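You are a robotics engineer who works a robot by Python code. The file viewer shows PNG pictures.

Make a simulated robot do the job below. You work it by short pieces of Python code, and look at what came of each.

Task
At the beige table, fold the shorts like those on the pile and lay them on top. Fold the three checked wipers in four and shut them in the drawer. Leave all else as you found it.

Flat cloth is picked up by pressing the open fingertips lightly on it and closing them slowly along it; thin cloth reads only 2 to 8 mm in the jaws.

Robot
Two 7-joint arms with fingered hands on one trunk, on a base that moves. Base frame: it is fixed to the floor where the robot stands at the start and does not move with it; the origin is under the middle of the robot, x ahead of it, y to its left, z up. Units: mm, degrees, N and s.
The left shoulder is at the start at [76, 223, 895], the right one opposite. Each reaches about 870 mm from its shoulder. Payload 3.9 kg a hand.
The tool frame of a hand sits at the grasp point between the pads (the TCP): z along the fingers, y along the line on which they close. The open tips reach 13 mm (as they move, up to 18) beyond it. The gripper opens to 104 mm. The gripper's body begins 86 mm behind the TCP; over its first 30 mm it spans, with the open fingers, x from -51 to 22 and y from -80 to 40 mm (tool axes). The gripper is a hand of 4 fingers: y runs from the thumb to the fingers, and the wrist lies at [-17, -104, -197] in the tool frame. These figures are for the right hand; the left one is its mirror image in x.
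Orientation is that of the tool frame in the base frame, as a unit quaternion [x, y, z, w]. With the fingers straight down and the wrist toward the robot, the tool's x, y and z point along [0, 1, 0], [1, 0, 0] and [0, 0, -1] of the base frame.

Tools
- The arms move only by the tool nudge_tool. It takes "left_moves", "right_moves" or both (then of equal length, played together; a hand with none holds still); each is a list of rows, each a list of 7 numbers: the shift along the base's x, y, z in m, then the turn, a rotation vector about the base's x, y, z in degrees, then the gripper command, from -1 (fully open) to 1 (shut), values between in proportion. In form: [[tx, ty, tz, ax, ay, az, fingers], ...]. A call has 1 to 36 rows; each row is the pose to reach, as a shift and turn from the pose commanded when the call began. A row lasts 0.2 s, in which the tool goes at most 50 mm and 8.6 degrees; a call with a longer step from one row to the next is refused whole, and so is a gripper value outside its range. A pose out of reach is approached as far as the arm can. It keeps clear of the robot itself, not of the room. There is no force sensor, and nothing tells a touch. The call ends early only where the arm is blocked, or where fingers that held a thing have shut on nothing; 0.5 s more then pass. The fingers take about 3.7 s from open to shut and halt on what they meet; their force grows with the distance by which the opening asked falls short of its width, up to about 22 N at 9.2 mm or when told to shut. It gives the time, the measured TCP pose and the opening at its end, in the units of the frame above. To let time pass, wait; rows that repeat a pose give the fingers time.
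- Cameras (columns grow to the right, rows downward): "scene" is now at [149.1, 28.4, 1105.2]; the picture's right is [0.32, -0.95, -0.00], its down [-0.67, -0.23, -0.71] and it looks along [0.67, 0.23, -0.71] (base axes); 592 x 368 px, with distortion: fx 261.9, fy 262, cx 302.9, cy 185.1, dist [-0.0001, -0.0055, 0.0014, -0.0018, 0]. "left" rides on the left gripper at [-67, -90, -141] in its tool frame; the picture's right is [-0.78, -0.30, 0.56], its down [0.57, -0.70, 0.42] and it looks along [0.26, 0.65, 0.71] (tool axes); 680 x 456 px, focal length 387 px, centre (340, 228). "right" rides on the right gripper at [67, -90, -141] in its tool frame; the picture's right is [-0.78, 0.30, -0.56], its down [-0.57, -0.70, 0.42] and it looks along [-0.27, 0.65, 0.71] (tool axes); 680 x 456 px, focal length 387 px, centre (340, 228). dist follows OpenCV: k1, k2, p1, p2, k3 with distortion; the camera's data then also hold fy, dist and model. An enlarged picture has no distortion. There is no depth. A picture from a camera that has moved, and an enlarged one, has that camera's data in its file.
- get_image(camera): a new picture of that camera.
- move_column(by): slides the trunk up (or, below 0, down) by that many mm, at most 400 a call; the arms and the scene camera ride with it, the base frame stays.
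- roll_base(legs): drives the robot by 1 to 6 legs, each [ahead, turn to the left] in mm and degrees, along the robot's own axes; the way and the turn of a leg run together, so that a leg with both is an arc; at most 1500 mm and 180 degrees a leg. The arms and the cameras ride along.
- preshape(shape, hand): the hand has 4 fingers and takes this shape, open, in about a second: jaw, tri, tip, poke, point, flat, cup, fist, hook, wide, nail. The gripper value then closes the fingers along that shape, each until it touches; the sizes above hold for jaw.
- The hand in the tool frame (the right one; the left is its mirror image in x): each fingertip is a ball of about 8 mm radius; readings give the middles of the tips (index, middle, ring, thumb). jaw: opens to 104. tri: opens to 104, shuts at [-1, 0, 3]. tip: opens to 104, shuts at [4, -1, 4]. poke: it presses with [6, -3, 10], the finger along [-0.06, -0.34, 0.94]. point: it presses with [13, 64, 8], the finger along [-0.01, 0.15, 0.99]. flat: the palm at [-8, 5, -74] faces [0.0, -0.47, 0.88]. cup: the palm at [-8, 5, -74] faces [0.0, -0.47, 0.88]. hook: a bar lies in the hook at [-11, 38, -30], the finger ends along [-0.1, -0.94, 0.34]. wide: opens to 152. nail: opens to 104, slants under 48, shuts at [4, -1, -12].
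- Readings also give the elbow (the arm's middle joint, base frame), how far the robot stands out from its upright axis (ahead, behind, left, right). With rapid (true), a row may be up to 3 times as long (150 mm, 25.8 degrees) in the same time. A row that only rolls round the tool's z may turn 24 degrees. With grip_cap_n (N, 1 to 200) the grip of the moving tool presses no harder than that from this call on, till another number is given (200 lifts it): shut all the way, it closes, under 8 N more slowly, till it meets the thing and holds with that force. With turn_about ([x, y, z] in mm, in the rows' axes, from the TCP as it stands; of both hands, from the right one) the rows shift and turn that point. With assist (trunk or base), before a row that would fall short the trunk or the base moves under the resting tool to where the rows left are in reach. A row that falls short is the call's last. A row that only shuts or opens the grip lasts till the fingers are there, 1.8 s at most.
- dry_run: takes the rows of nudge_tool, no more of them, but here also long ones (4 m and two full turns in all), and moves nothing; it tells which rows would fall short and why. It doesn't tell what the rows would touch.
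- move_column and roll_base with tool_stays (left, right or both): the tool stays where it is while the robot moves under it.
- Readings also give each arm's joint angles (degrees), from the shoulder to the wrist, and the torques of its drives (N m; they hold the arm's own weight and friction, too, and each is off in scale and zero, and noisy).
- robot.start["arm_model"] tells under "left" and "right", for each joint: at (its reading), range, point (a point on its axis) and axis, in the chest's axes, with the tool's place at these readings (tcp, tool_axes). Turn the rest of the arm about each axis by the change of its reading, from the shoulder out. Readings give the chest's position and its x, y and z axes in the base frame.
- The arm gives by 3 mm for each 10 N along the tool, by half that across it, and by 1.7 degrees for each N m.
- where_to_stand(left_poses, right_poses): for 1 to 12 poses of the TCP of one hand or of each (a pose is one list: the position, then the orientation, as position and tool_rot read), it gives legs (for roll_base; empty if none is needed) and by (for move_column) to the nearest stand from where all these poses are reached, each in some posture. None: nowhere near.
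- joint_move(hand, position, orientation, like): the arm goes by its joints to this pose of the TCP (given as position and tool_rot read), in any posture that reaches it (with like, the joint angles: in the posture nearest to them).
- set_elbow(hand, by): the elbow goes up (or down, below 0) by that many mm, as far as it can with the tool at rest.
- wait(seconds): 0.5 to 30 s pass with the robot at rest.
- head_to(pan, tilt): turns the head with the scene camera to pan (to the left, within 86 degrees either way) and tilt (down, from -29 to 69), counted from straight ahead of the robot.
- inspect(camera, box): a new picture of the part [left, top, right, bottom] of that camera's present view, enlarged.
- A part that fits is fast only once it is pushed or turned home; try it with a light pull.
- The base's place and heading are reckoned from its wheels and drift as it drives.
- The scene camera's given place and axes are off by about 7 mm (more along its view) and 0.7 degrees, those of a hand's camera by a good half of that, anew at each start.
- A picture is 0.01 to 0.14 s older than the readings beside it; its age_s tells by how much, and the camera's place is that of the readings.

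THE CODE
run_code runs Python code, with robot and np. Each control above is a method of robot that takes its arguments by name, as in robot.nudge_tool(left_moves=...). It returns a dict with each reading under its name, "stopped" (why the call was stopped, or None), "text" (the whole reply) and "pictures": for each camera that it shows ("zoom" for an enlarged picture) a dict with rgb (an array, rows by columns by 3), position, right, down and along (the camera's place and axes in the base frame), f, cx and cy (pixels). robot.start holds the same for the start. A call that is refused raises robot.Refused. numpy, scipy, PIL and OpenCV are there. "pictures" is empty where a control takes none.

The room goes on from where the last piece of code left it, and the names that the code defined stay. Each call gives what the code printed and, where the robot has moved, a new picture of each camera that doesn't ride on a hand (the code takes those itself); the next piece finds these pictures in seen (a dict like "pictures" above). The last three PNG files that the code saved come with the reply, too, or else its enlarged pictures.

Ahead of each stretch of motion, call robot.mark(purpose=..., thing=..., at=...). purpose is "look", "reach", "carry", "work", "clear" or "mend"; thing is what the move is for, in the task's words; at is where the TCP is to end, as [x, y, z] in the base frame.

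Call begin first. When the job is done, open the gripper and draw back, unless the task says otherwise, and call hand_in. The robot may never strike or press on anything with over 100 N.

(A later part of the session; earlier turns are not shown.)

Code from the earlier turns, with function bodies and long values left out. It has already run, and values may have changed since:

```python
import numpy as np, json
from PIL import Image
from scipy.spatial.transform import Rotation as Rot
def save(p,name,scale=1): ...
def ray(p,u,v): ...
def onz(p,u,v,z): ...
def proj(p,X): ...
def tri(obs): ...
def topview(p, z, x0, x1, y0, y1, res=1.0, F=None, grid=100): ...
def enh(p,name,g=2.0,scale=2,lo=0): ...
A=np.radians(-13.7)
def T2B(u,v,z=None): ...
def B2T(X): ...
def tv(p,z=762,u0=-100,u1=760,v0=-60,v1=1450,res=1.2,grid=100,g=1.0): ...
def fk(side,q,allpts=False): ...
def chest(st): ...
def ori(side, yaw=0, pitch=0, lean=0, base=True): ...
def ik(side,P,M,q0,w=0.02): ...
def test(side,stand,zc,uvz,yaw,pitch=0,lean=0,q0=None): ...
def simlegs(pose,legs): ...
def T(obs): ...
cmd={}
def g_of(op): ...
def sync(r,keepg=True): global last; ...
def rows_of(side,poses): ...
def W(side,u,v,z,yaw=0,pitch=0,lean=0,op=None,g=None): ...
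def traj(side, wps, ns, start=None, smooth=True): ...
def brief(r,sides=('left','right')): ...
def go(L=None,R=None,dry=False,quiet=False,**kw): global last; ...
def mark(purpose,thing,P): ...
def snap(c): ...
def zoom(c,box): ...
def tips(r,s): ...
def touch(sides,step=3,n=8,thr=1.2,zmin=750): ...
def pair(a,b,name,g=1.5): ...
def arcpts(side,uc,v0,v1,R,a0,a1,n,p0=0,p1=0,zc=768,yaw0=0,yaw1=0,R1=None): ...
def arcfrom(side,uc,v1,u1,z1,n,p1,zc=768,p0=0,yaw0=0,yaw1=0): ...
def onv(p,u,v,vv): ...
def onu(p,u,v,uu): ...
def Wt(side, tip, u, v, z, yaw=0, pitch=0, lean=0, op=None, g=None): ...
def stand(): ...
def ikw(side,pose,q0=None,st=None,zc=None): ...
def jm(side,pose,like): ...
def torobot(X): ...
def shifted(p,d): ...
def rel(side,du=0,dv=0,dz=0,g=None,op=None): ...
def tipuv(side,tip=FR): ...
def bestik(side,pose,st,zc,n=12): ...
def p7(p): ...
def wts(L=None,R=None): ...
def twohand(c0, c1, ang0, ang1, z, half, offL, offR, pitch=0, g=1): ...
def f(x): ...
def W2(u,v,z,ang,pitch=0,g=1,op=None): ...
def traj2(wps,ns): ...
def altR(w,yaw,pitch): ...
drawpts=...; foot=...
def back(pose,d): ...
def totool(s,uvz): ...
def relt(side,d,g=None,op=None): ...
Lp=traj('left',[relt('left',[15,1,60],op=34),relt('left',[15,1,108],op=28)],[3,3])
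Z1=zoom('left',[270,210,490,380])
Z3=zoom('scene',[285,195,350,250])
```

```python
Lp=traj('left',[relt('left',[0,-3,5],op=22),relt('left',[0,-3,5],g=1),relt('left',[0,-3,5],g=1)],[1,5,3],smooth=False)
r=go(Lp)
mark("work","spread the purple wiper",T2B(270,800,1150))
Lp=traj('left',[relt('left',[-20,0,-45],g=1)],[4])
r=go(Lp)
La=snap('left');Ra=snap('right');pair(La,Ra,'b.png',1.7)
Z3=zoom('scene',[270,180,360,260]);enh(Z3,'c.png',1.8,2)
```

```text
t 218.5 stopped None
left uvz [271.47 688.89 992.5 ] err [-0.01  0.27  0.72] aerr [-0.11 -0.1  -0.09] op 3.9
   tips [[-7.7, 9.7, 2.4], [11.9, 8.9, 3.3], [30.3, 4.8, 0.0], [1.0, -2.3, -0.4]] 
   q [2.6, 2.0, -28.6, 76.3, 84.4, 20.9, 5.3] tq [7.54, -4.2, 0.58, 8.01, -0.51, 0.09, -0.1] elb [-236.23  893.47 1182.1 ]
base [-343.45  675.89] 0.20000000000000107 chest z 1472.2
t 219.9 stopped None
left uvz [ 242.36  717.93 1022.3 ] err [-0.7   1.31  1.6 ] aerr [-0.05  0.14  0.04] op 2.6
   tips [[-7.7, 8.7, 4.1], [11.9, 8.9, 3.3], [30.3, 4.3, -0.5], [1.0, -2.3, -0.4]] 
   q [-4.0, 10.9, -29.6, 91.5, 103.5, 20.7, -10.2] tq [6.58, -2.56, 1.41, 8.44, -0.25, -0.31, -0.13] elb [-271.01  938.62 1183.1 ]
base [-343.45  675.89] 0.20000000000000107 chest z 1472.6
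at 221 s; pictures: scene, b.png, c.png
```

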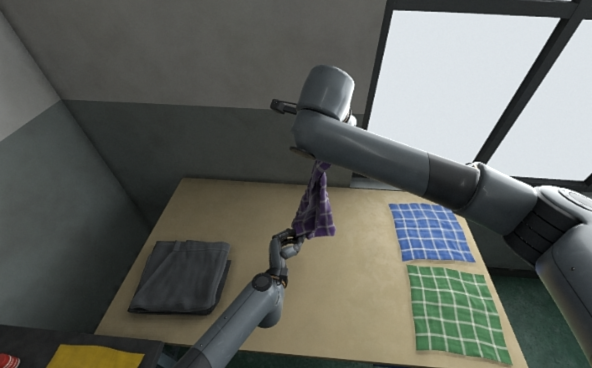

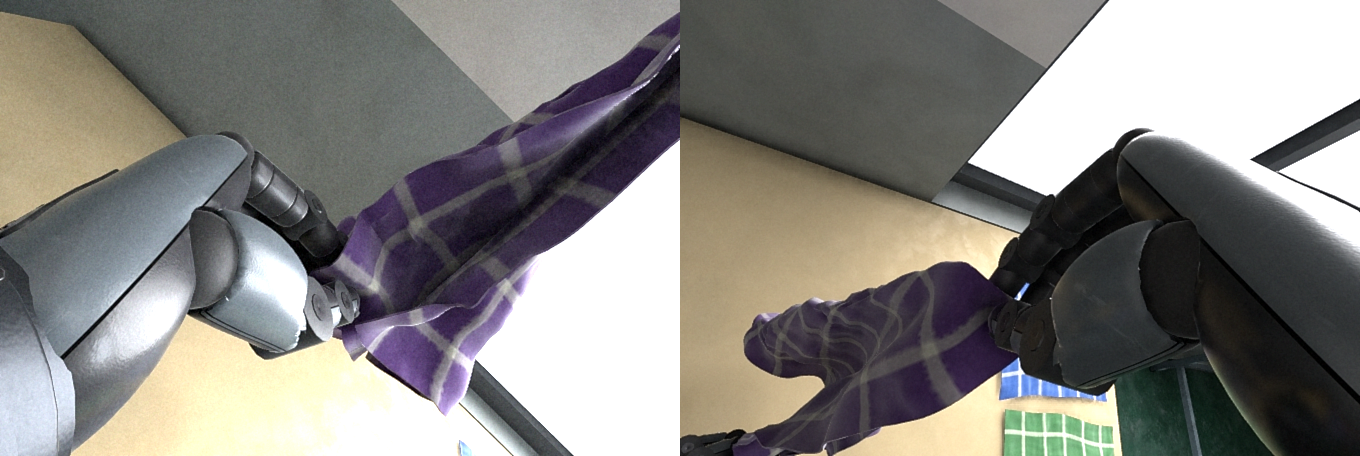

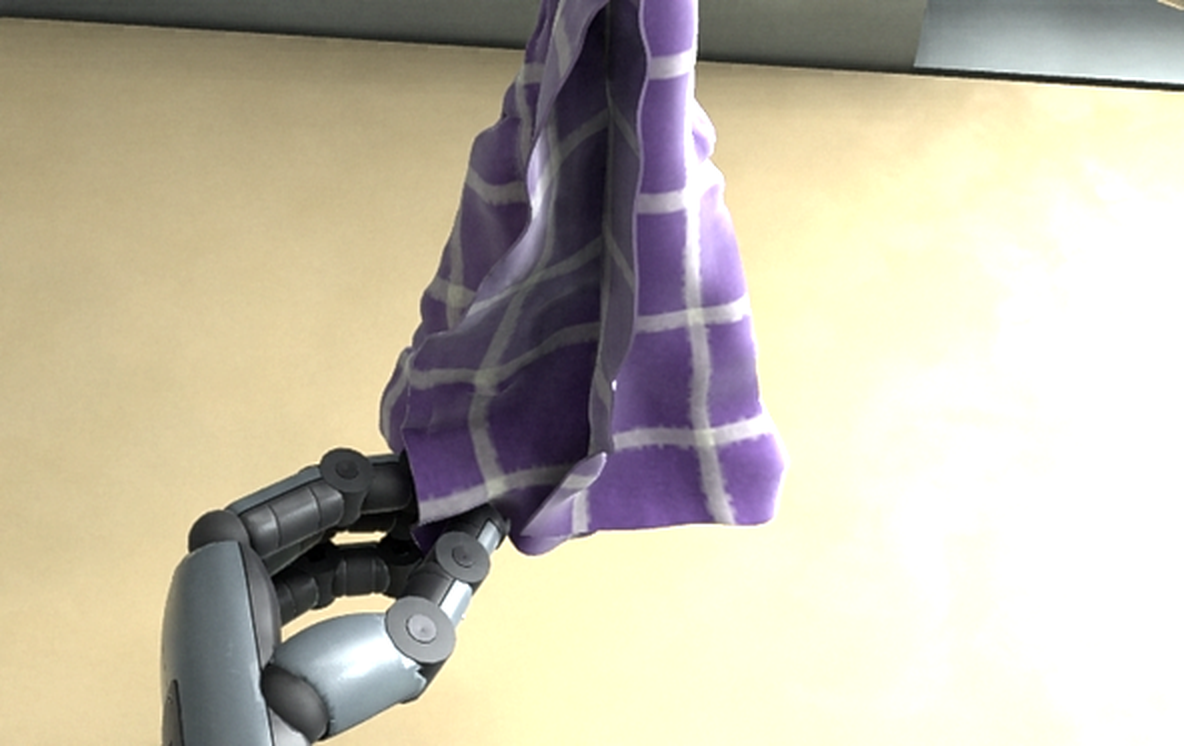

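```python
n=22;Lp=[];Rp=[]
pl=B2T(cmd['left'][0]);pr=B2T(cmd['right'][0]);d0=pl-pr;d1=np.array([0,1,0.])
Lo=traj('left',[W('left',0,0,0,0,0,10,g=1)],[n]);Ro=traj('right',[W('right',0,0,0,0,0,0,g=1)],[n])
for i in range(n):
    f=(i+1)/n;f=0.5*f+0.5*(0.5-0.5*np.cos(np.pi*f))
    om=np.arccos(d0@d1/np.linalg.norm(d0));dd=(np.sin((1-f)*om)*d0/np.linalg.norm(d0)+np.sin(f*om)*d1)/np.sin(om)
    dist=np.linalg.norm(d0)+(290-np.linalg.norm(d0))*f
    c=(pl+pr)/2*(1-f)+np.array([250,670,1150])*f
    Lp.append((T2B(*(c+dd*dist/2)),Lo[i][1],1));Rp.append((T2B(*(c-dd*dist/2)),Ro[i][1],1))
d=go(Lp,Rp,dry=True)
if 'every row' in d['text']:
    r=go(Lp,Rp)
    La=snap('left');Ra=snap('right');pair(La,Ra,'b.png',1.7)
    Za=zoom('scene',[200,150,460,340]);enh(Za,'a.png',1.8,2)
```

```text
left hand would fall short: row 11, 12, 13, 14, 15, 16, 17, 18, 19, 20, 21, 22 (row 11: joint 5 at its end (1 is at the shoulder); short by 7.0 mm and 3.0 degrees; another posture of the arm reaches the last pose; with assist the robot looks for a place from which the rows are in reach)
left fingertips at the last pose, as now bent (base frame): [[1006.0, 653.0, 1148.0], [1011.0, 672.0, 1146.0], [1010.0, 691.0, 1146.0], [998.0, 665.0, 1151.0]]
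right fingertips at the last pose, as now bent (base frame): [[941.0, 387.0, 1147.0], [939.0, 368.0, 1147.0], [927.0, 351.0, 1151.0], [925.0, 383.0, 1150.0]]
at 222 s; pictures: scene
```

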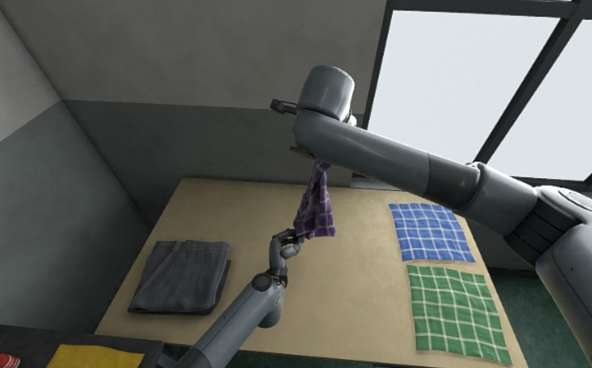

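```python
def fkw(side,q):
    u0,v0,h=stand();zc=last['chest position'][2];Rz=Rot.from_euler('z',h+np.degrees(A),degrees=True).as_matrix();Ct=Rot.from_euler('y',0.024).as_matrix()
    P,M=fk(side,q);return Rz@(Ct@P+[22,0,zc])+T2B(u0,v0,0),Rz@Ct@M
def jpath(side,q1,n,end,g=None):
    q0=np.array(last[side+'_joint angles']);P0,M0=fkw(side,q0);P1,M1=fkw(side,q1);out=[]
    e0=cmd[side][0]-P0;e1=end[0]-P1;r0=Rot.from_matrix(cmd[side][1]@M0.T).as_rotvec();r1=Rot.from_matrix(end[1]@M1.T).as_rotvec()
    for i in range(n):
        f=(i+1)/n;P,M=fkw(side,q0+(q1-q0)*f)
        out.append((P+e0*(1-f)+e1*f,Rot.from_rotvec(r0*(1-f)+r1*f).as_matrix()@M,cmd[side][2]+(end[2]-cmd[side][2])*f))
    return out
q1=ikw('left',Lp[-1],[20,45,-40,100,50,-50,20])[0];print(q1)
Lj=jpath('left',q1,n,Lp[-1]);print(np.round([B2T(p[0]) for p in Lj[::3]]))
Rj=[]
for i in range(n):
    dd=Lp[i][0]-Rp[i][0];Rj.append((Lj[i][0]-dd,Rp[i][1],1))
print(np.round([B2T(p[0]) for p in Rj[::3]]))
d=go(Lj,Rj,dry=True)
```

```text
[ 22.  40. -35. 113.  24. -71.  53.]
[[ 248.  707. 1039.]
 [ 248.  677. 1083.]
 [ 237.  658. 1106.]
 [ 225.  654. 1112.]
 [ 219.  671. 1109.]
 [ 222.  706. 1109.]
 [ 234.  756. 1120.]
 [ 250.  815. 1150.]]
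[[ 304.  640. 1302.]
 [ 302.  573. 1335.]
 [ 286.  504. 1335.]
 [ 266.  450. 1302.]
 [ 249.  424. 1249.]
 [ 240.  432. 1193.]
 [ 242.  470. 1155.]
 [ 250.  525. 1150.]]
every row is in reach
left fingertips at the last pose, as now bent (base frame): [[1006.0, 653.0, 1148.0], [1011.0, 672.0, 1146.0], [1010.0, 691.0, 1146.0], [998.0, 665.0, 1151.0]]
right fingertips at the last pose, as now bent (base frame): [[941.0, 387.0, 1147.0], [939.0, 368.0, 1147.0], [927.0, 351.0, 1151.0], [925.0, 383.0, 1150.0]]
at 222 s; pictures: scene
```

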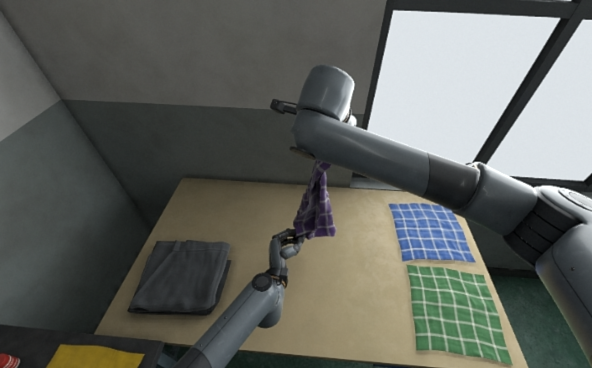

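```python
for b in [0,0.4,0.7,1.0]:
    Lm=[(Lp[i][0]*(1-b)+Lj[i][0]*b,Lj[i][1],1) for i in range(n)];Rm=[(Rp[i][0]*(1-b)+Rj[i][0]*b,Rp[i][1],1) for i in range(n)]
    d=robot.dry_run(left_moves=rows_of('left',Lm),right_moves=rows_of('right',Rm));print(b,d['text'].split('\n')[0])
    if 'every row' in d['text']:
        r=go(Lm,Rm)
        La=snap('left');Ra=snap('right');pair(La,Ra,'b.png',1.7)
        Za=zoom('scene',[200,150,460,340]);enh(Za,'a.png',1.8,2)
        break
```

```text
0 every row is in reach
t 227.6 stopped None
left uvz [ 249.48  814.56 1150.  ] err [-0.61 -0.3   0.  ] aerr [-0.23 -0.11  0.01] op 2.6
   tips [[-7.7, 8.7, 4.1], [11.9, 8.9, 3.3], [30.3, 4.3, -0.5], [0.6, -0.5, -0.8]] 
   q [73.7, 70.6, -100.8, 117.7, 29.4, -42.2, 100.1] tq [12.57, 4.13, 7.85, 0.35, -0.97, -0.07, -0.01] elb [ -69.36 1116.33 1492.  ]
right uvz [ 249.52  524.31 1151.1 ] err [-0.63 -0.55  1.1 ] aerr [0.25 0.05 0.05] op 3.5
   tips [[8.0, 9.4, 4.5], [-11.1, 10.2, 3.9], [-30.1, 3.7, 0.4], [0.7, -6.2, 0.7]] 
   q [39.8, 58.5, -59.2, 116.7, 27.5, -68.7, 71.4] tq [14.36, 8.1, 8.97, 3.32, -1.42, 0.19, -0.23] elb [ -99.52  239.34 1365.  ]
base [-343.45  675.89] 0.20000000000000107 chest z 1474.6
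at 228 s; pictures: scene, b.png, a.png
```

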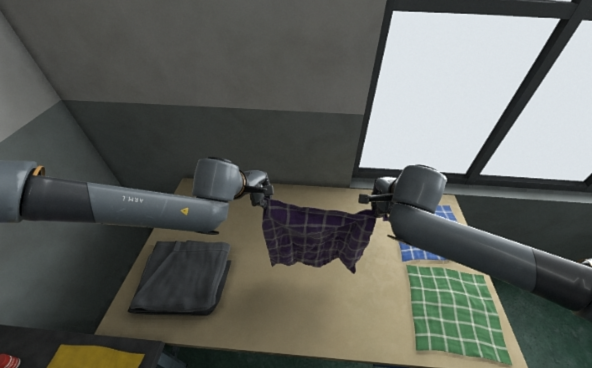

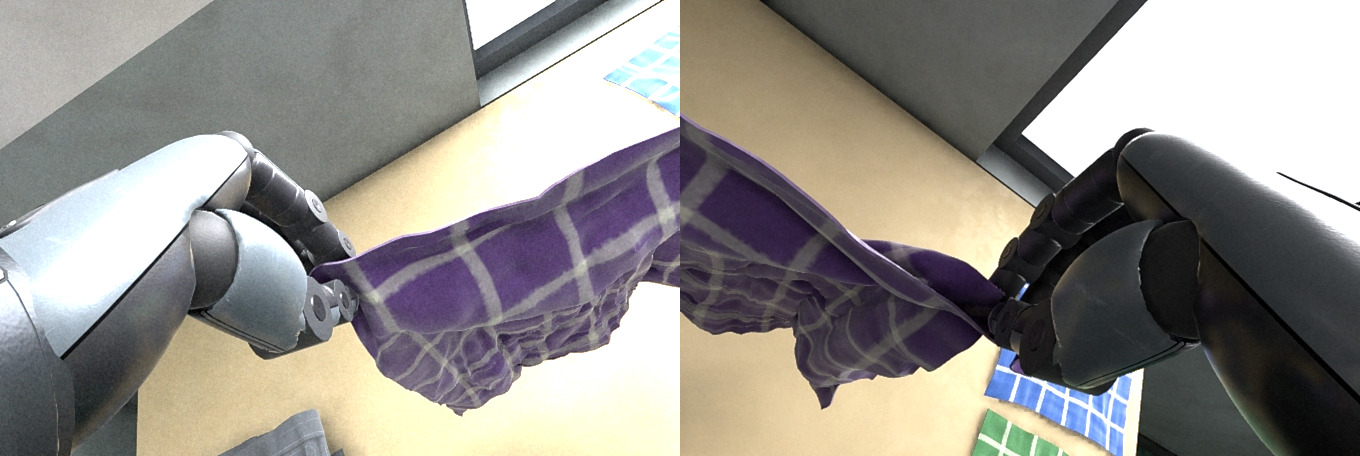

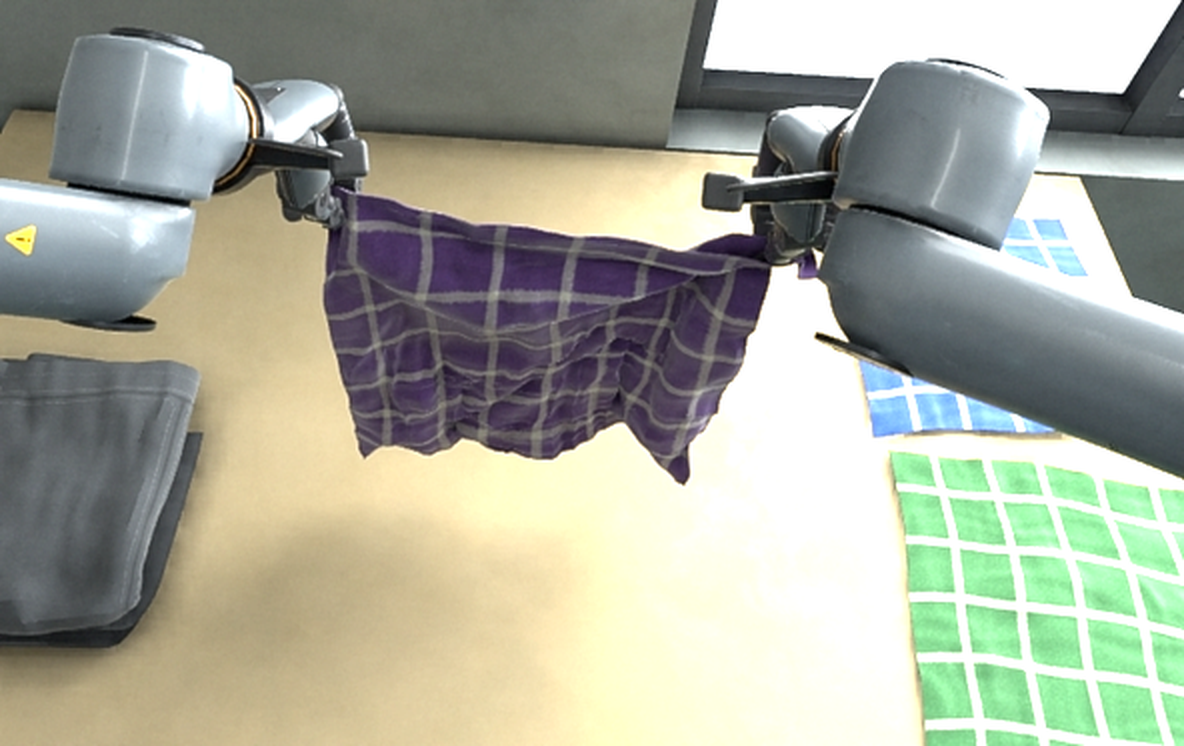

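```python
def P2(u,v,z,half,pitch=0,yl=0,yr=0,ll=0,lr=0,g=1,op=None,ang=0):
    kw=dict(g=g) if op is None else dict(op=op);a=np.radians(ang);lv=np.array([-np.sin(a),np.cos(a)]);c=np.array([u,v])
    return W('left',*(c+half*lv),z,yl+ang,pitch,ll,**kw),W('right',*(c-half*lv),z,yr+ang,pitch,lr,**kw)
r=robot.move_column(by=-75);sync(r)
wp=[P2(72,670,1072,146,-8,0,0,5),P2(100,670,1035,146,-10,0,0,5),P2(190,670,962,146,-10,0,0,5),P2(290,670,868,146,-10,0,0,5)]
Lp,Rp=traj2(wp,[7,4,7,8])
d=go(Lp,Rp,dry=True)
if 'every row' in d['text']:
    r=go(Lp,Rp)
    La=snap('left');Ra=snap('right');pair(La,Ra,'b.png',1.5)
    Za=zoom('scene',[220,200,440,368]);enh(Za,'a.png',1.5,2)
```

```text
every row is in reach
left fingertips at the last pose, as now bent (base frame): [[1045.0, 645.0, 863.0], [1049.0, 664.0, 863.0], [1050.0, 684.0, 865.0], [1038.0, 657.0, 868.0]]
right fingertips at the last pose, as now bent (base frame): [[980.0, 377.0, 861.0], [977.0, 358.0, 861.0], [967.0, 341.0, 866.0], [964.0, 373.0, 867.0]]
t 236.4 stopped None
left uvz [290.65 816.67 867.9 ] err [ 0.79  0.5  -0.1 ] aerr [0.14 0.11 0.19] op 2.6
   tips [[-7.7, 8.7, 4.1], [10.7, 8.5, 3.1], [30.3, 4.3, -0.5], [0.6, -0.5, -0.8]] 
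   q [65.2, 38.8, -110.7, 73.2, 41.3, -28.0, 92.1] tq [15.86, 4.2, 5.6, -1.28, -0.56, -0.09, -0.07] elb [  -8.05 1008.79 1311.  ]
right uvz [290.1  523.81 867.3 ] err [ 0.05 -0.21 -0.7 ] aerr [-0.23 -0.17  0.1 ] op 3.5
   tips [[8.0, 9.4, 4.5], [-11.1, 10.2, 3.9], [-30.1, 3.7, 0.4], [0.7, -6.2, 0.7]] 
   q [40.7, 34.6, -69.6, 71.6, 29.5, -48.1, 62.2] tq [16.85, 6.06, 7.02, 2.74, -1.09, 0.18, -0.29] elb [ -67.14  334.52 1219.1 ]
base [-343.45  675.89] 0.20000000000000107 chest z 1398.4
at 237 s; pictures: scene, b.png, a.png
```

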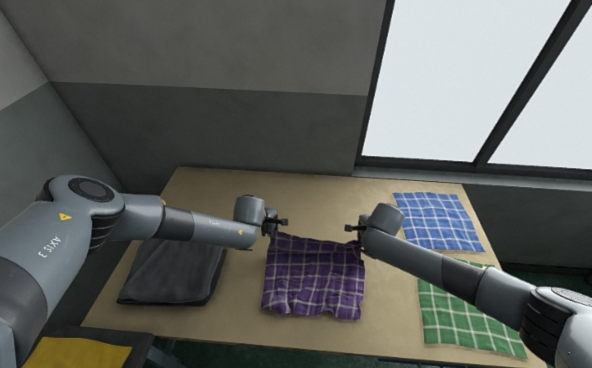

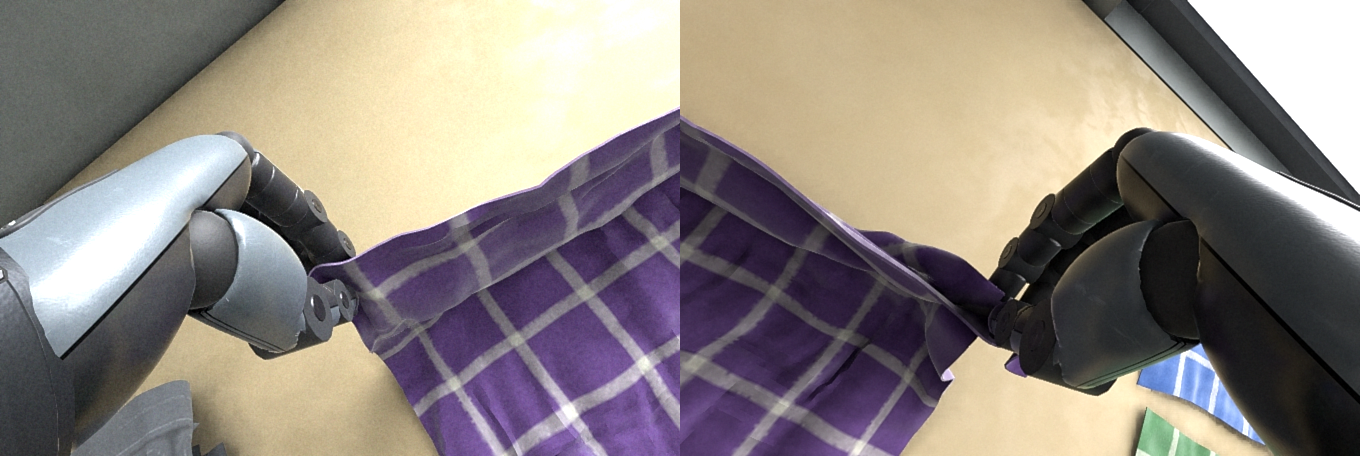

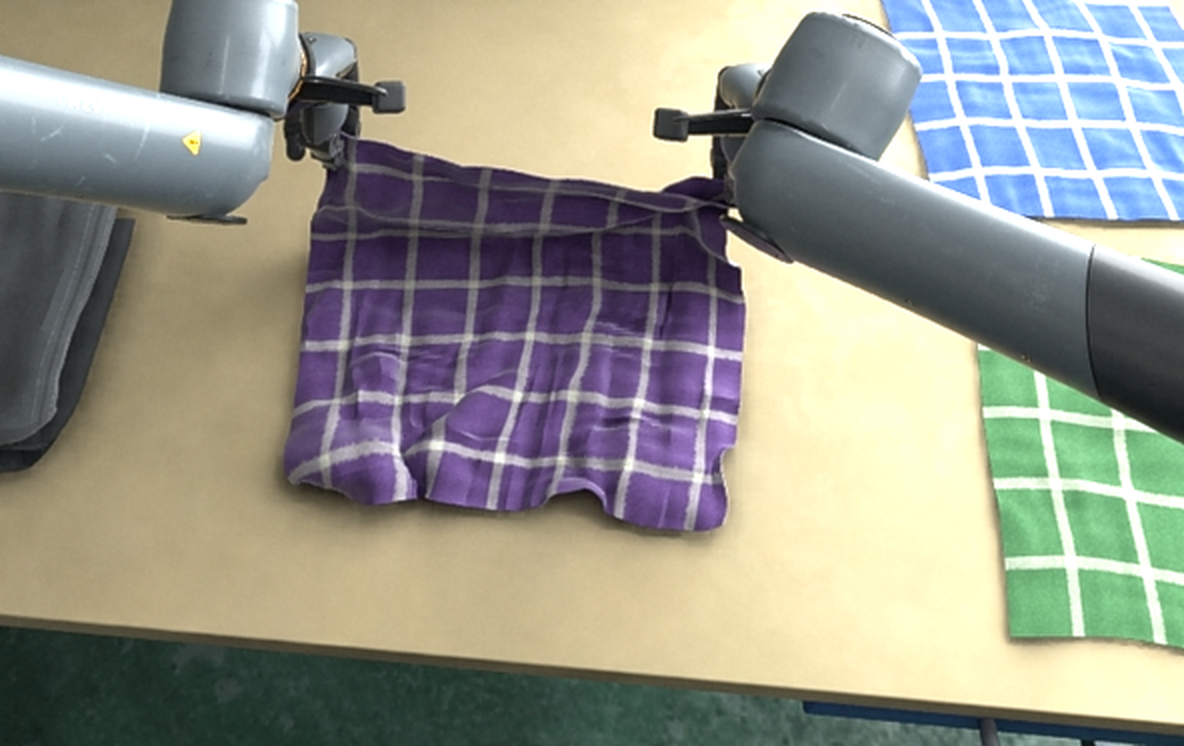

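```python
r=robot.move_column(by=-250,tool_stays='both');print(r['stopped']);sync(r);brief(r)
S=snap('scene');q=proj(S,[T2B(100,840,760),T2B(100,500,760),T2B(300,500,800)]);print(q)
Za=zoom('scene',[q[0][0]-15,q[2][1]-15,q[1][0]+15,min(368,q[1][1]+20)]);enh(Za,'a.png',1.6,2)
Image.fromarray(tv(Za,z=760,u0=40,u1=360,v0=470,v1=880,res=0.4,grid=50,g=1.6)).save('t1.png')
```

```text
None
t 240.8 stopped None
left uvz [291.35 816.74 868.2 ] err [0. 0. 0.] aerr [0. 0. 0.] op 2.6
   tips [[-7.7, 8.7, 4.1], [10.7, 8.5, 3.1], [30.3, 4.3, -0.5], [0.6, -0.5, -0.8]] 
   q [95.4, 61.9, -110.4, 106.2, 68.0, -43.2, 78.7] tq [14.84, 3.44, 7.61, -2.53, -0.87, 0.02, -0.08] elb [ -29.78 1063.3  1232.9 ]
right uvz [289.97 523.88 867.8 ] err [0. 0. 0.] aerr [0. 0. 0.] op 3.5
   tips [[8.0, 9.4, 4.5], [-11.1, 10.2, 3.9], [-30.1, 3.7, 0.4], [0.7, -6.2, 0.7]] 
   q [52.9, 54.2, -57.4, 104.6, 48.8, -75.0, 60.3] tq [16.43, 7.32, 9.34, 1.59, -1.43, 0.26, -0.27] elb [ -51.79  267.34 1071.  ]
base [-343.45  675.89] 0.20000000000000107 chest z 1149.0
[[249.11 267.32]
 [391.08 279.13]
 [384.12 203.32]]
at 241 s; pictures: scene, a.png, t1.png
```

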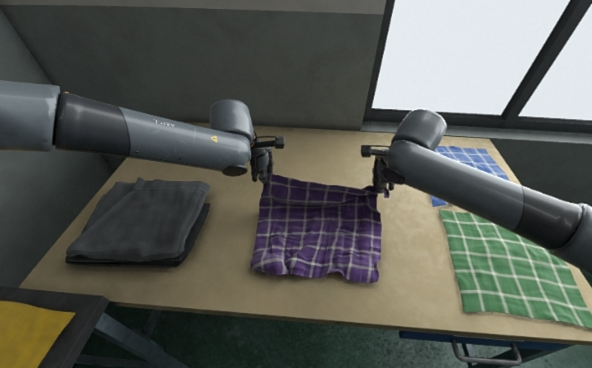

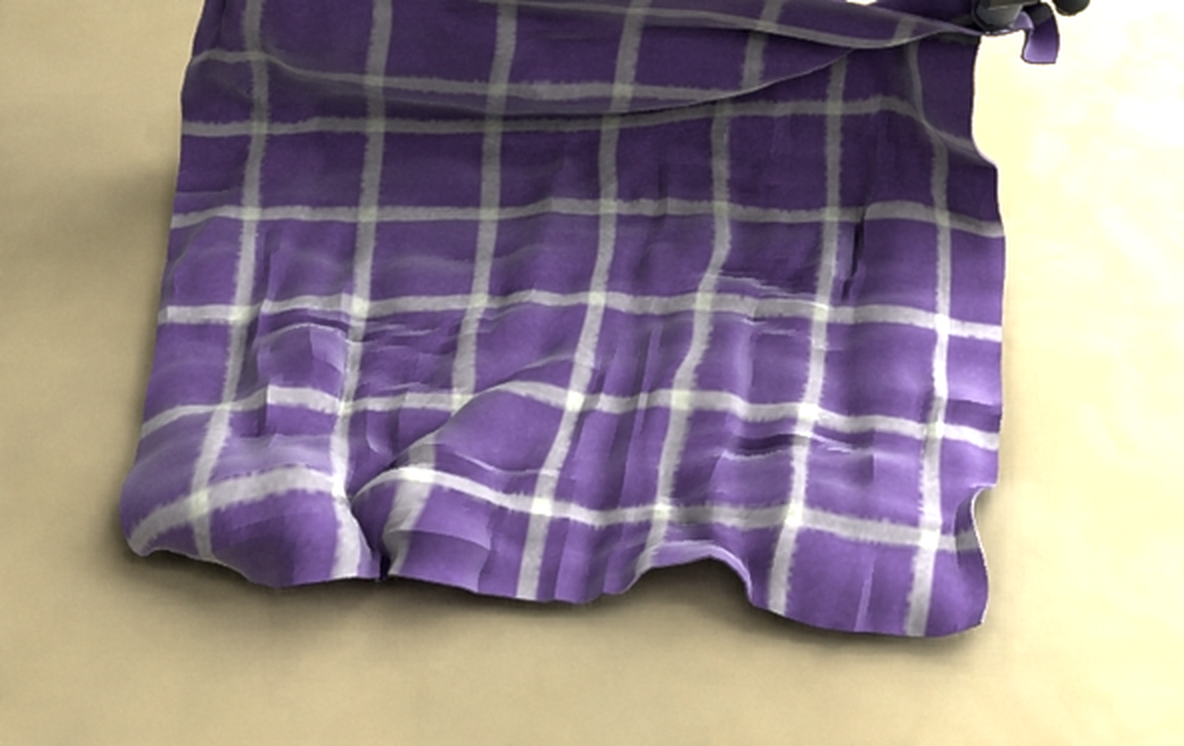

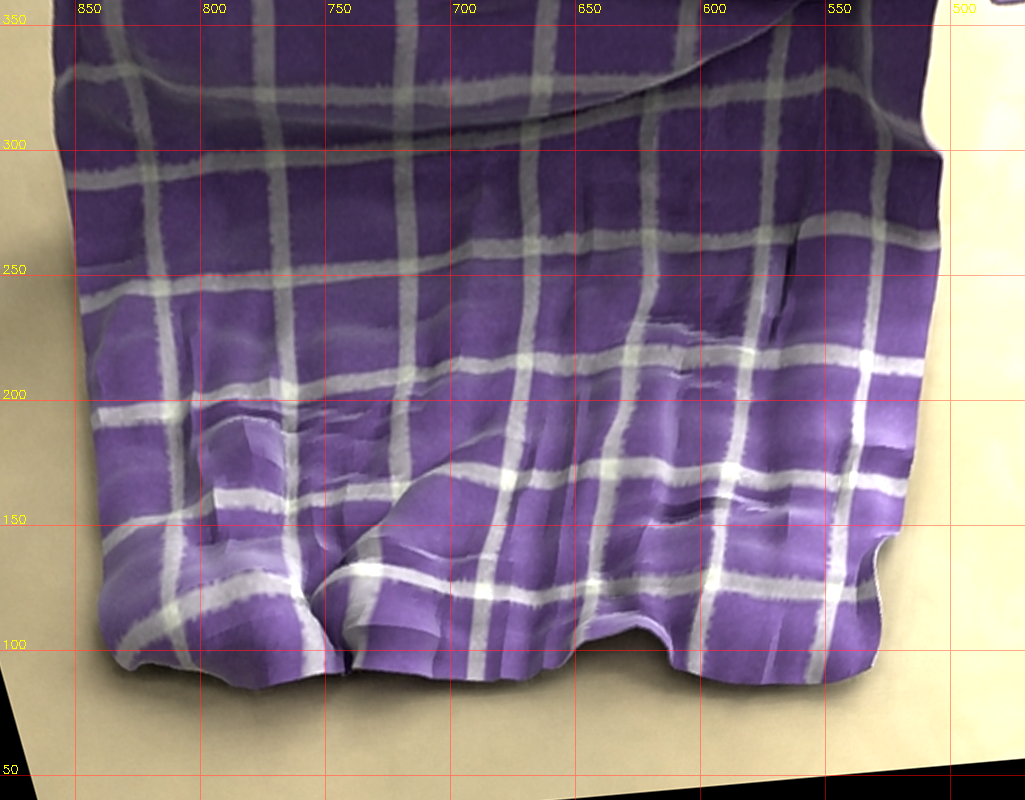

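```python
wp=[P2(360,670,812,147,-14,0,0,5),P2(412,670,776,149,-22,0,0,5)]
Lp,Rp=traj2(wp,[5,5])
d=go(Lp,Rp,dry=True)
if 'every row' in d['text']:
    r=go(Lp,Rp)
    La=snap('left');Ra=snap('right');pair(La,Ra,'b.png',1.5)
    Za=zoom('scene',[230,160,420,295]);enh(Za,'a.png',1.5,2)
```

```text
left hand would fall short: row 9, 10 (row 9: the arm is stretched; short by 5.0 mm and 1.0 degrees; the last pose is in reach with the trunk moved by -100.0 mm; with assist the robot looks for a place from which the rows are in reach)
right hand would fall short: row 9, 10 (row 9: the arm is stretched; short by 5.0 mm and 1.0 degrees; the last pose is in reach with the trunk moved by -150.0 mm; with assist the robot looks for a place from which the rows are in reach)
left fingertips at the last pose, as now bent (base frame): [[1162.0, 619.0, 770.0], [1166.0, 638.0, 769.0], [1167.0, 657.0, 772.0], [1156.0, 630.0, 776.0]]
right fingertips at the last pose, as now bent (base frame): [[1096.0, 346.0, 768.0], [1094.0, 327.0, 767.0], [1084.0, 310.0, 774.0], [1082.0, 341.0, 776.0]]
at 241 s; pictures: scene
```

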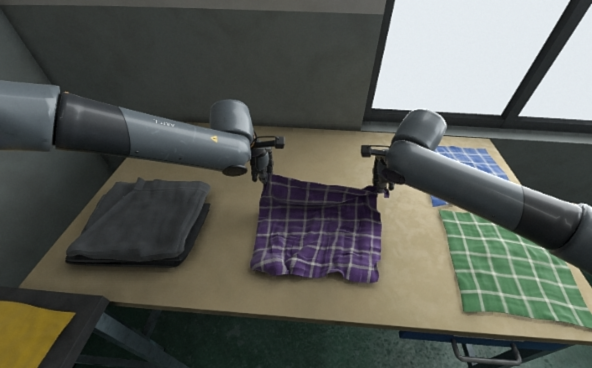

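```python
r=robot.roll_base(legs=[[50,0]]);sync(r)
wp=[P2(380,670,812,147,-15,0,0,5),P2(420,670,776,149,-22,0,0,5)]
Lp,Rp=traj2(wp,[4,4])
d=go(Lp,Rp,dry=True)
if 'every row' in d['text']:
    r=go(Lp,Rp)
    La=snap('left');Ra=snap('right');pair(La,Ra,'b.png',1.5)
    Za=zoom('scene',[220,165,430,315]);enh(Za,'a.png',1.5,2)
```

```text
every row is in reach
left fingertips at the last pose, as now bent (base frame): [[1169.0, 617.0, 770.0], [1174.0, 636.0, 770.0], [1174.0, 656.0, 773.0], [1164.0, 628.0, 777.0]]
right fingertips at the last pose, as now bent (base frame): [[1103.0, 345.0, 769.0], [1101.0, 326.0, 769.0], [1091.0, 308.0, 775.0], [1089.0, 340.0, 778.0]]
t 245.4 stopped None
left uvz [418.09 819.13 776.1 ] err [-1.82  0.57  0.1 ] aerr [ 0.13  0.07 -0.22] op 2.5
   tips [[-7.7, 8.7, 4.1], [10.7, 8.5, 3.1], [30.3, 4.3, -0.5], [0.6, -0.5, -0.8]] 
   q [82.1, 35.2, -101.0, 59.0, 96.6, -48.9, 43.1] tq [19.14, 5.45, 5.86, -2.63, -0.82, 0.19, -0.03] elb [  75.61  965.37 1138.8 ]
right uvz [419.5  521.59 776.3 ] err [-0.34  0.69  0.3 ] aerr [ 0.02 -0.01  0.21] op 3.6
   tips [[6.8, 8.9, 3.3], [-11.1, 10.2, 3.9], [-30.1, 3.7, 0.4], [0.7, -6.2, 0.7]] 
   q [62.7, 30.6, -62.0, 56.6, 60.9, -68.7, 37.8] tq [20.94, 6.99, 6.92, 2.3, -1.1, 0.29, -0.22] elb [  56.32  381.18 1056.1 ]
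base [-299.17  674.95] 0.20000000000000107 chest z 1149.0
at 245 s; pictures: scene, b.png, a.png
```

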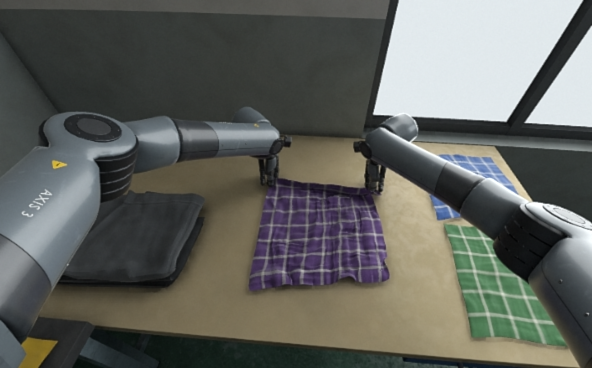

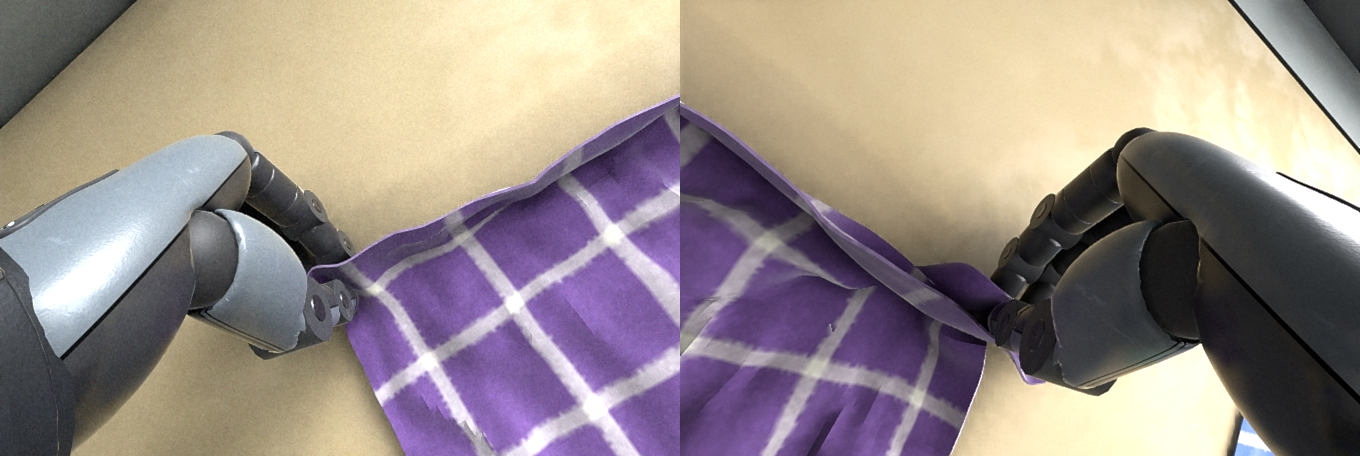

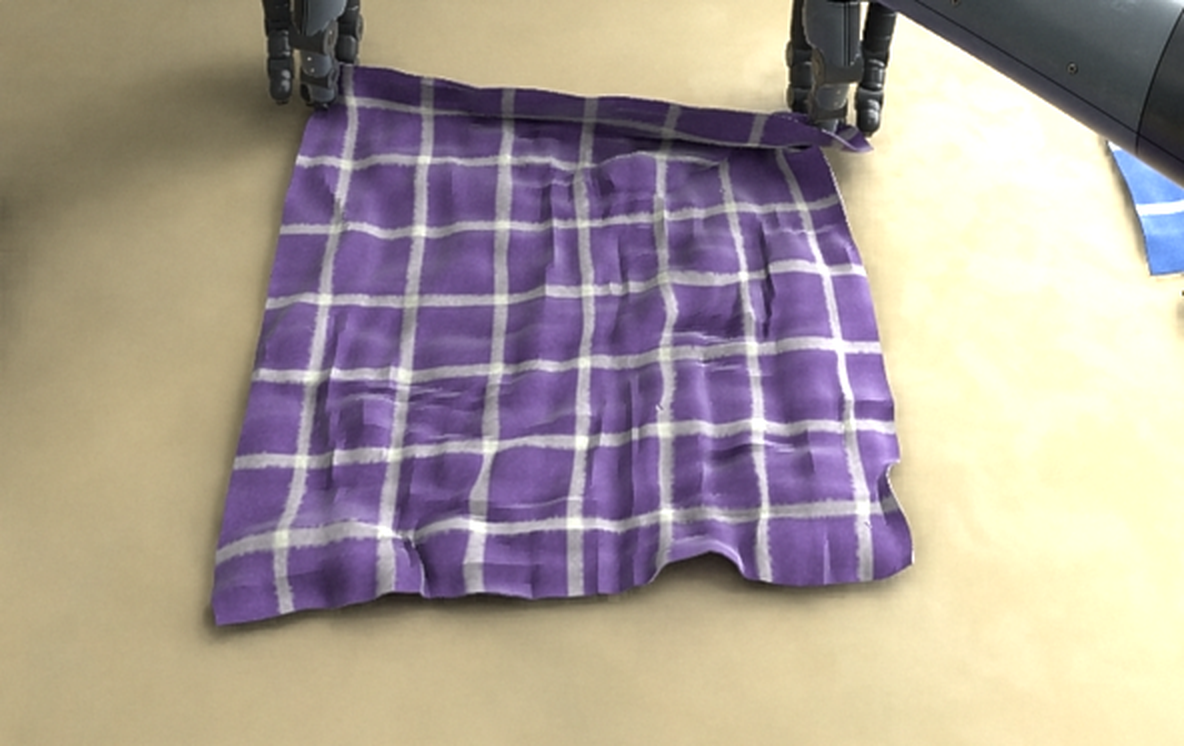

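```python
mark("clear","the purple wiper",T2B(460,530,830))
Lp=traj('left',[W('left',424,819,774,0,-14,3,op=24),W('left',468,812,773,0,-6,0,op=26),W('left',465,822,835,0,0,0,op=45)],[5,5,4])
Rp=traj('right',[W('right',424,521,774,0,-14,0,op=24),W('right',470,527,772,0,-6,0,op=26),W('right',465,515,835,0,0,0,op=45)],[5,5,4])
d=go(Lp,Rp,dry=True)
if 'every row' in d['text']:
    r=go(Lp,Rp)
    La=snap('left');Ra=snap('right');pair(La,Ra,'b.png',1.5)
    Za=zoom('scene',[220,165,430,315]);enh(Za,'a.png',1.5,2)
    Image.fromarray(tv(Za,z=760,u0=60,u1=500,v0=470,v1=880,res=0.5,grid=50,g=1.6)).save('t1.png')
```

```text
every row is in reach
left fingertips at the last pose, as now bent (base frame): [[1216.0, 610.0, 832.0], [1220.0, 628.0, 833.0], [1220.0, 648.0, 836.0], [1208.0, 621.0, 836.0]]
right fingertips at the last pose, as now bent (base frame): [[1148.0, 327.0, 832.0], [1145.0, 309.0, 832.0], [1134.0, 292.0, 835.0], [1131.0, 323.0, 834.0]]
t 248.7 stopped None
left uvz [463.13 821.87 836.  ] err [-1.85  0.32  1.  ] aerr [ 0.16 -0.02 -0.11] op 43.0
   tips [[-9.7, 29.8, 4.9], [10.9, 30.4, 3.8], [32.0, 30.2, -0.4], [0.7, -30.9, 2.7]] 
   q [90.9, 43.6, -113.8, 76.8, 63.7, -34.4, 76.4] tq [17.94, 4.28, 6.83, -3.68, -0.72, 0.05, -0.07] elb [  66.37  994.   1189.  ]
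right uvz [464.29 515.22 835.2 ] err [-0.64  0.38  0.2 ] aerr [ 0.25  0.05 -0.11] op 43.0
   tips [[8.9, 29.7, 4.2], [-10.9, 29.5, 3.9], [-32.0, 30.0, -0.3], [0.0, -30.9, 2.3]] 
   q [59.0, 40.5, -61.8, 74.0, 42.4, -57.1, 52.5] tq [20.74, 7.13, 8.59, 1.98, -1.18, 0.43, -0.27] elb [  37.83  330.36 1056.9 ]
base [-299.17  674.95] 0.20000000000000107 chest z 1147.6
at 249 s; pictures: scene, b.png, a.png, t1.png
```

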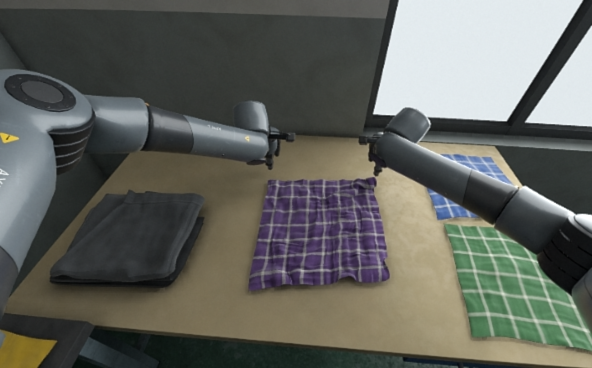

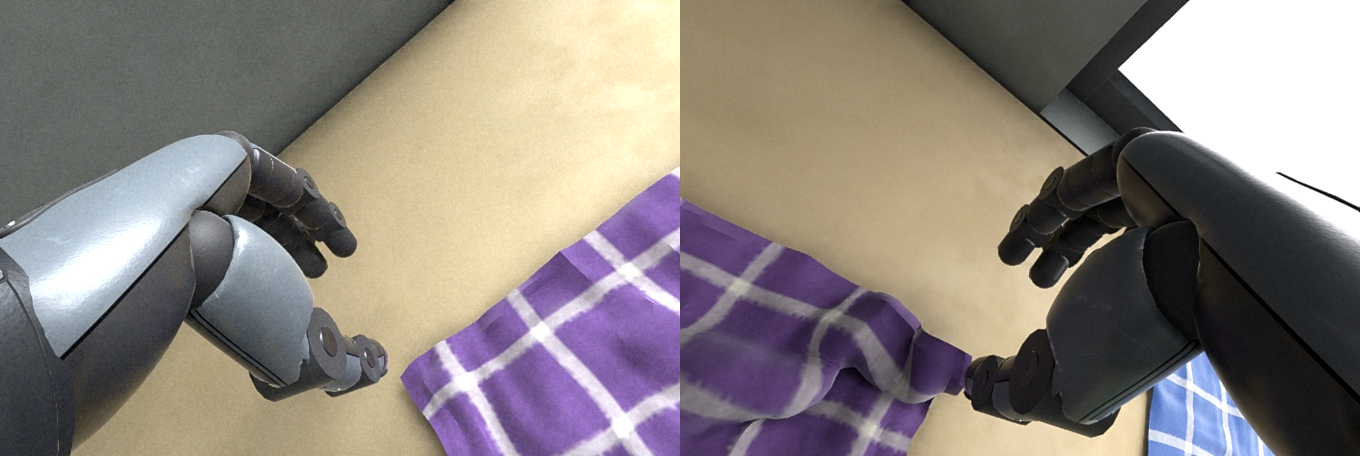

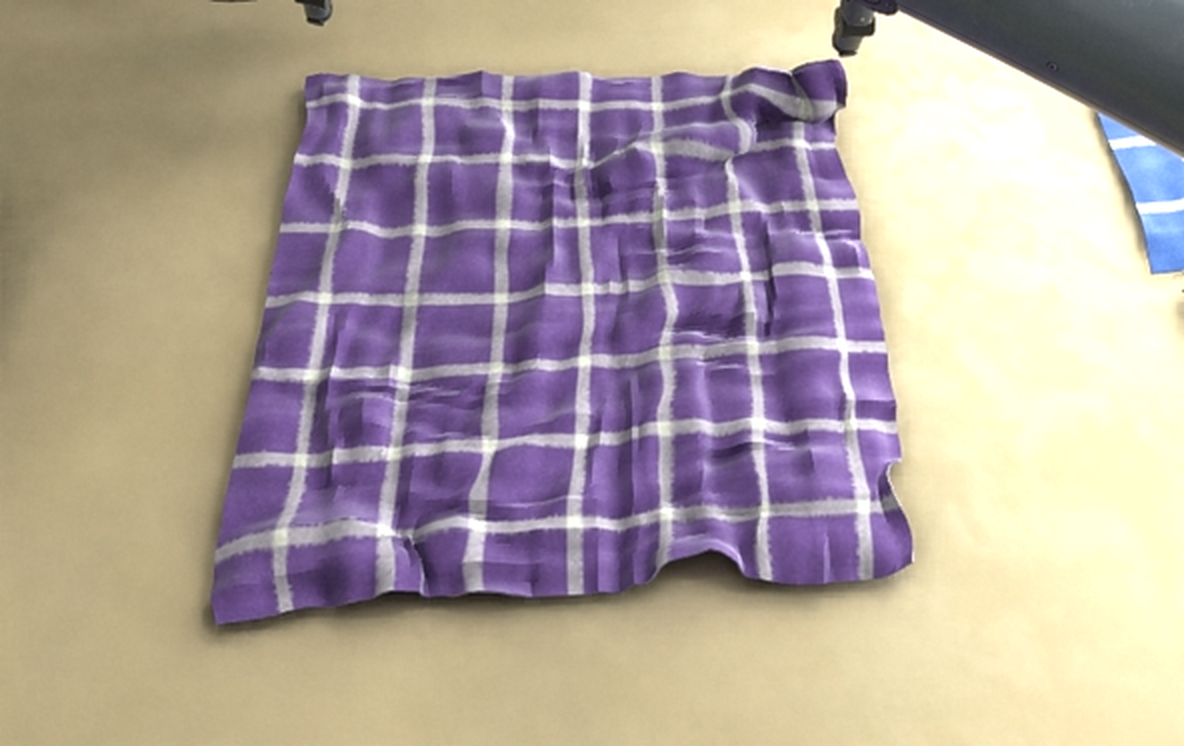

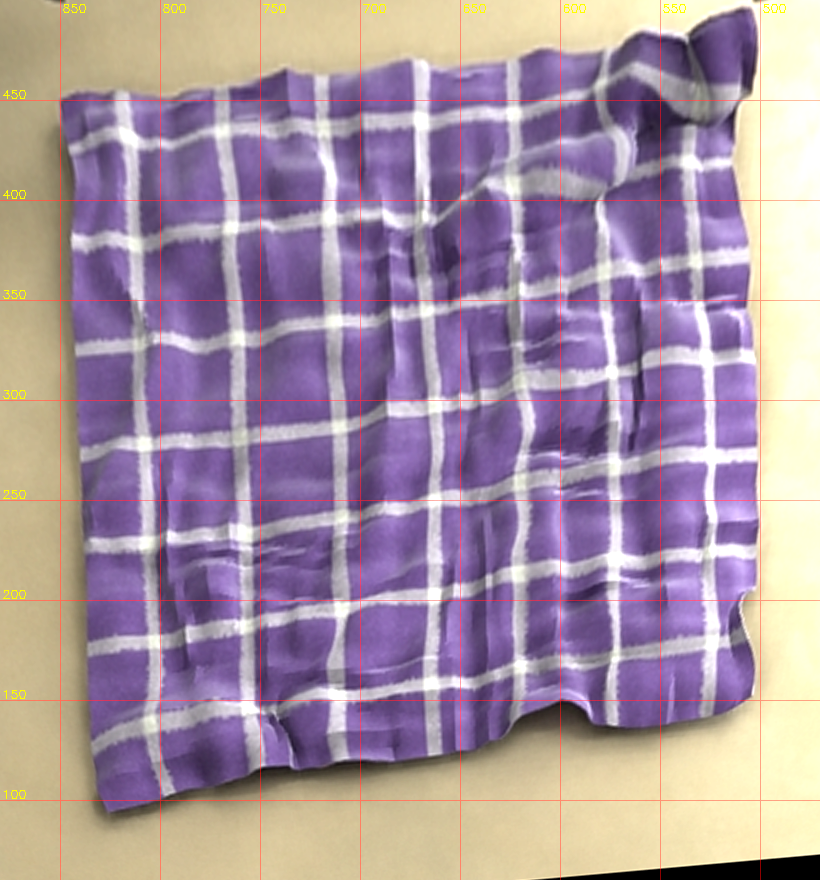

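```python
mark("reach","the purple wiper, across its middle",T2B(314,528,765))
r=robot.set_elbow(hand='left',by=-170);sync(r)
Lp=traj('left',[W('left',330,818,830,6,0,op=54),W('left',270,810,800,8,0,op=54)],[5,3]);Rp=traj('right',[W('right',365,522,830,6,0,op=54),W('right',314,529,800,8,0,op=54)],[5,3])
r=go(Lp,Rp)
La=snap('left');Ra=snap('right');pair(drawpts(La,foot('left',757)),drawpts(Ra,foot('right',757)),'b.png',1.5)
Image.fromarray(np.hstack([tv(La,z=757,u0=150,u1=480,v0=660,v1=880,res=0.4,grid=25,g=1.5),tv(Ra,z=757,u0=150,u1=480,v0=470,v1=690,res=0.4,grid=25,g=1.5)])).save('t1.png')
```

```text
t 253.2 stopped None
left uvz [269.68 810.22 801.9 ] err [-0.26  0.29  1.9 ] aerr [-0.18 -0.32  0.02] op 53.1
   tips [[-9.4, 33.7, 4.7], [11.5, 35.4, 4.1], [33.3, 35.1, 0.1], [0.2, -36.0, 2.5]] 
   q [20.4, 36.0, -42.5, 114.4, 7.3, -82.4, 62.1] tq [10.82, 1.11, 5.5, 6.39, -1.17, 0.17, -0.04] elb [-100.23 1044.07  927.2 ]
right uvz [313.68 528.84 800.  ] err [-0.35 -0.08  0.  ] aerr [-0.34 -0.31  0.02] op 53.1
   tips [[9.8, 33.9, 4.3], [-11.0, 35.1, 3.8], [-33.7, 34.9, -0.5], [0.1, -36.4, 3.2]] 
   q [41.4, 57.1, -62.6, 110.2, 28.4, -59.2, 63.9] tq [15.04, 7.5, 9.18, 3.02, -1.26, 0.42, -0.24] elb [ -42.24  245.07 1039.1 ]
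base [-299.17  674.95] 0.20000000000000107 chest z 1149.8
at 253 s; pictures: scene, b.png, t1.png
```

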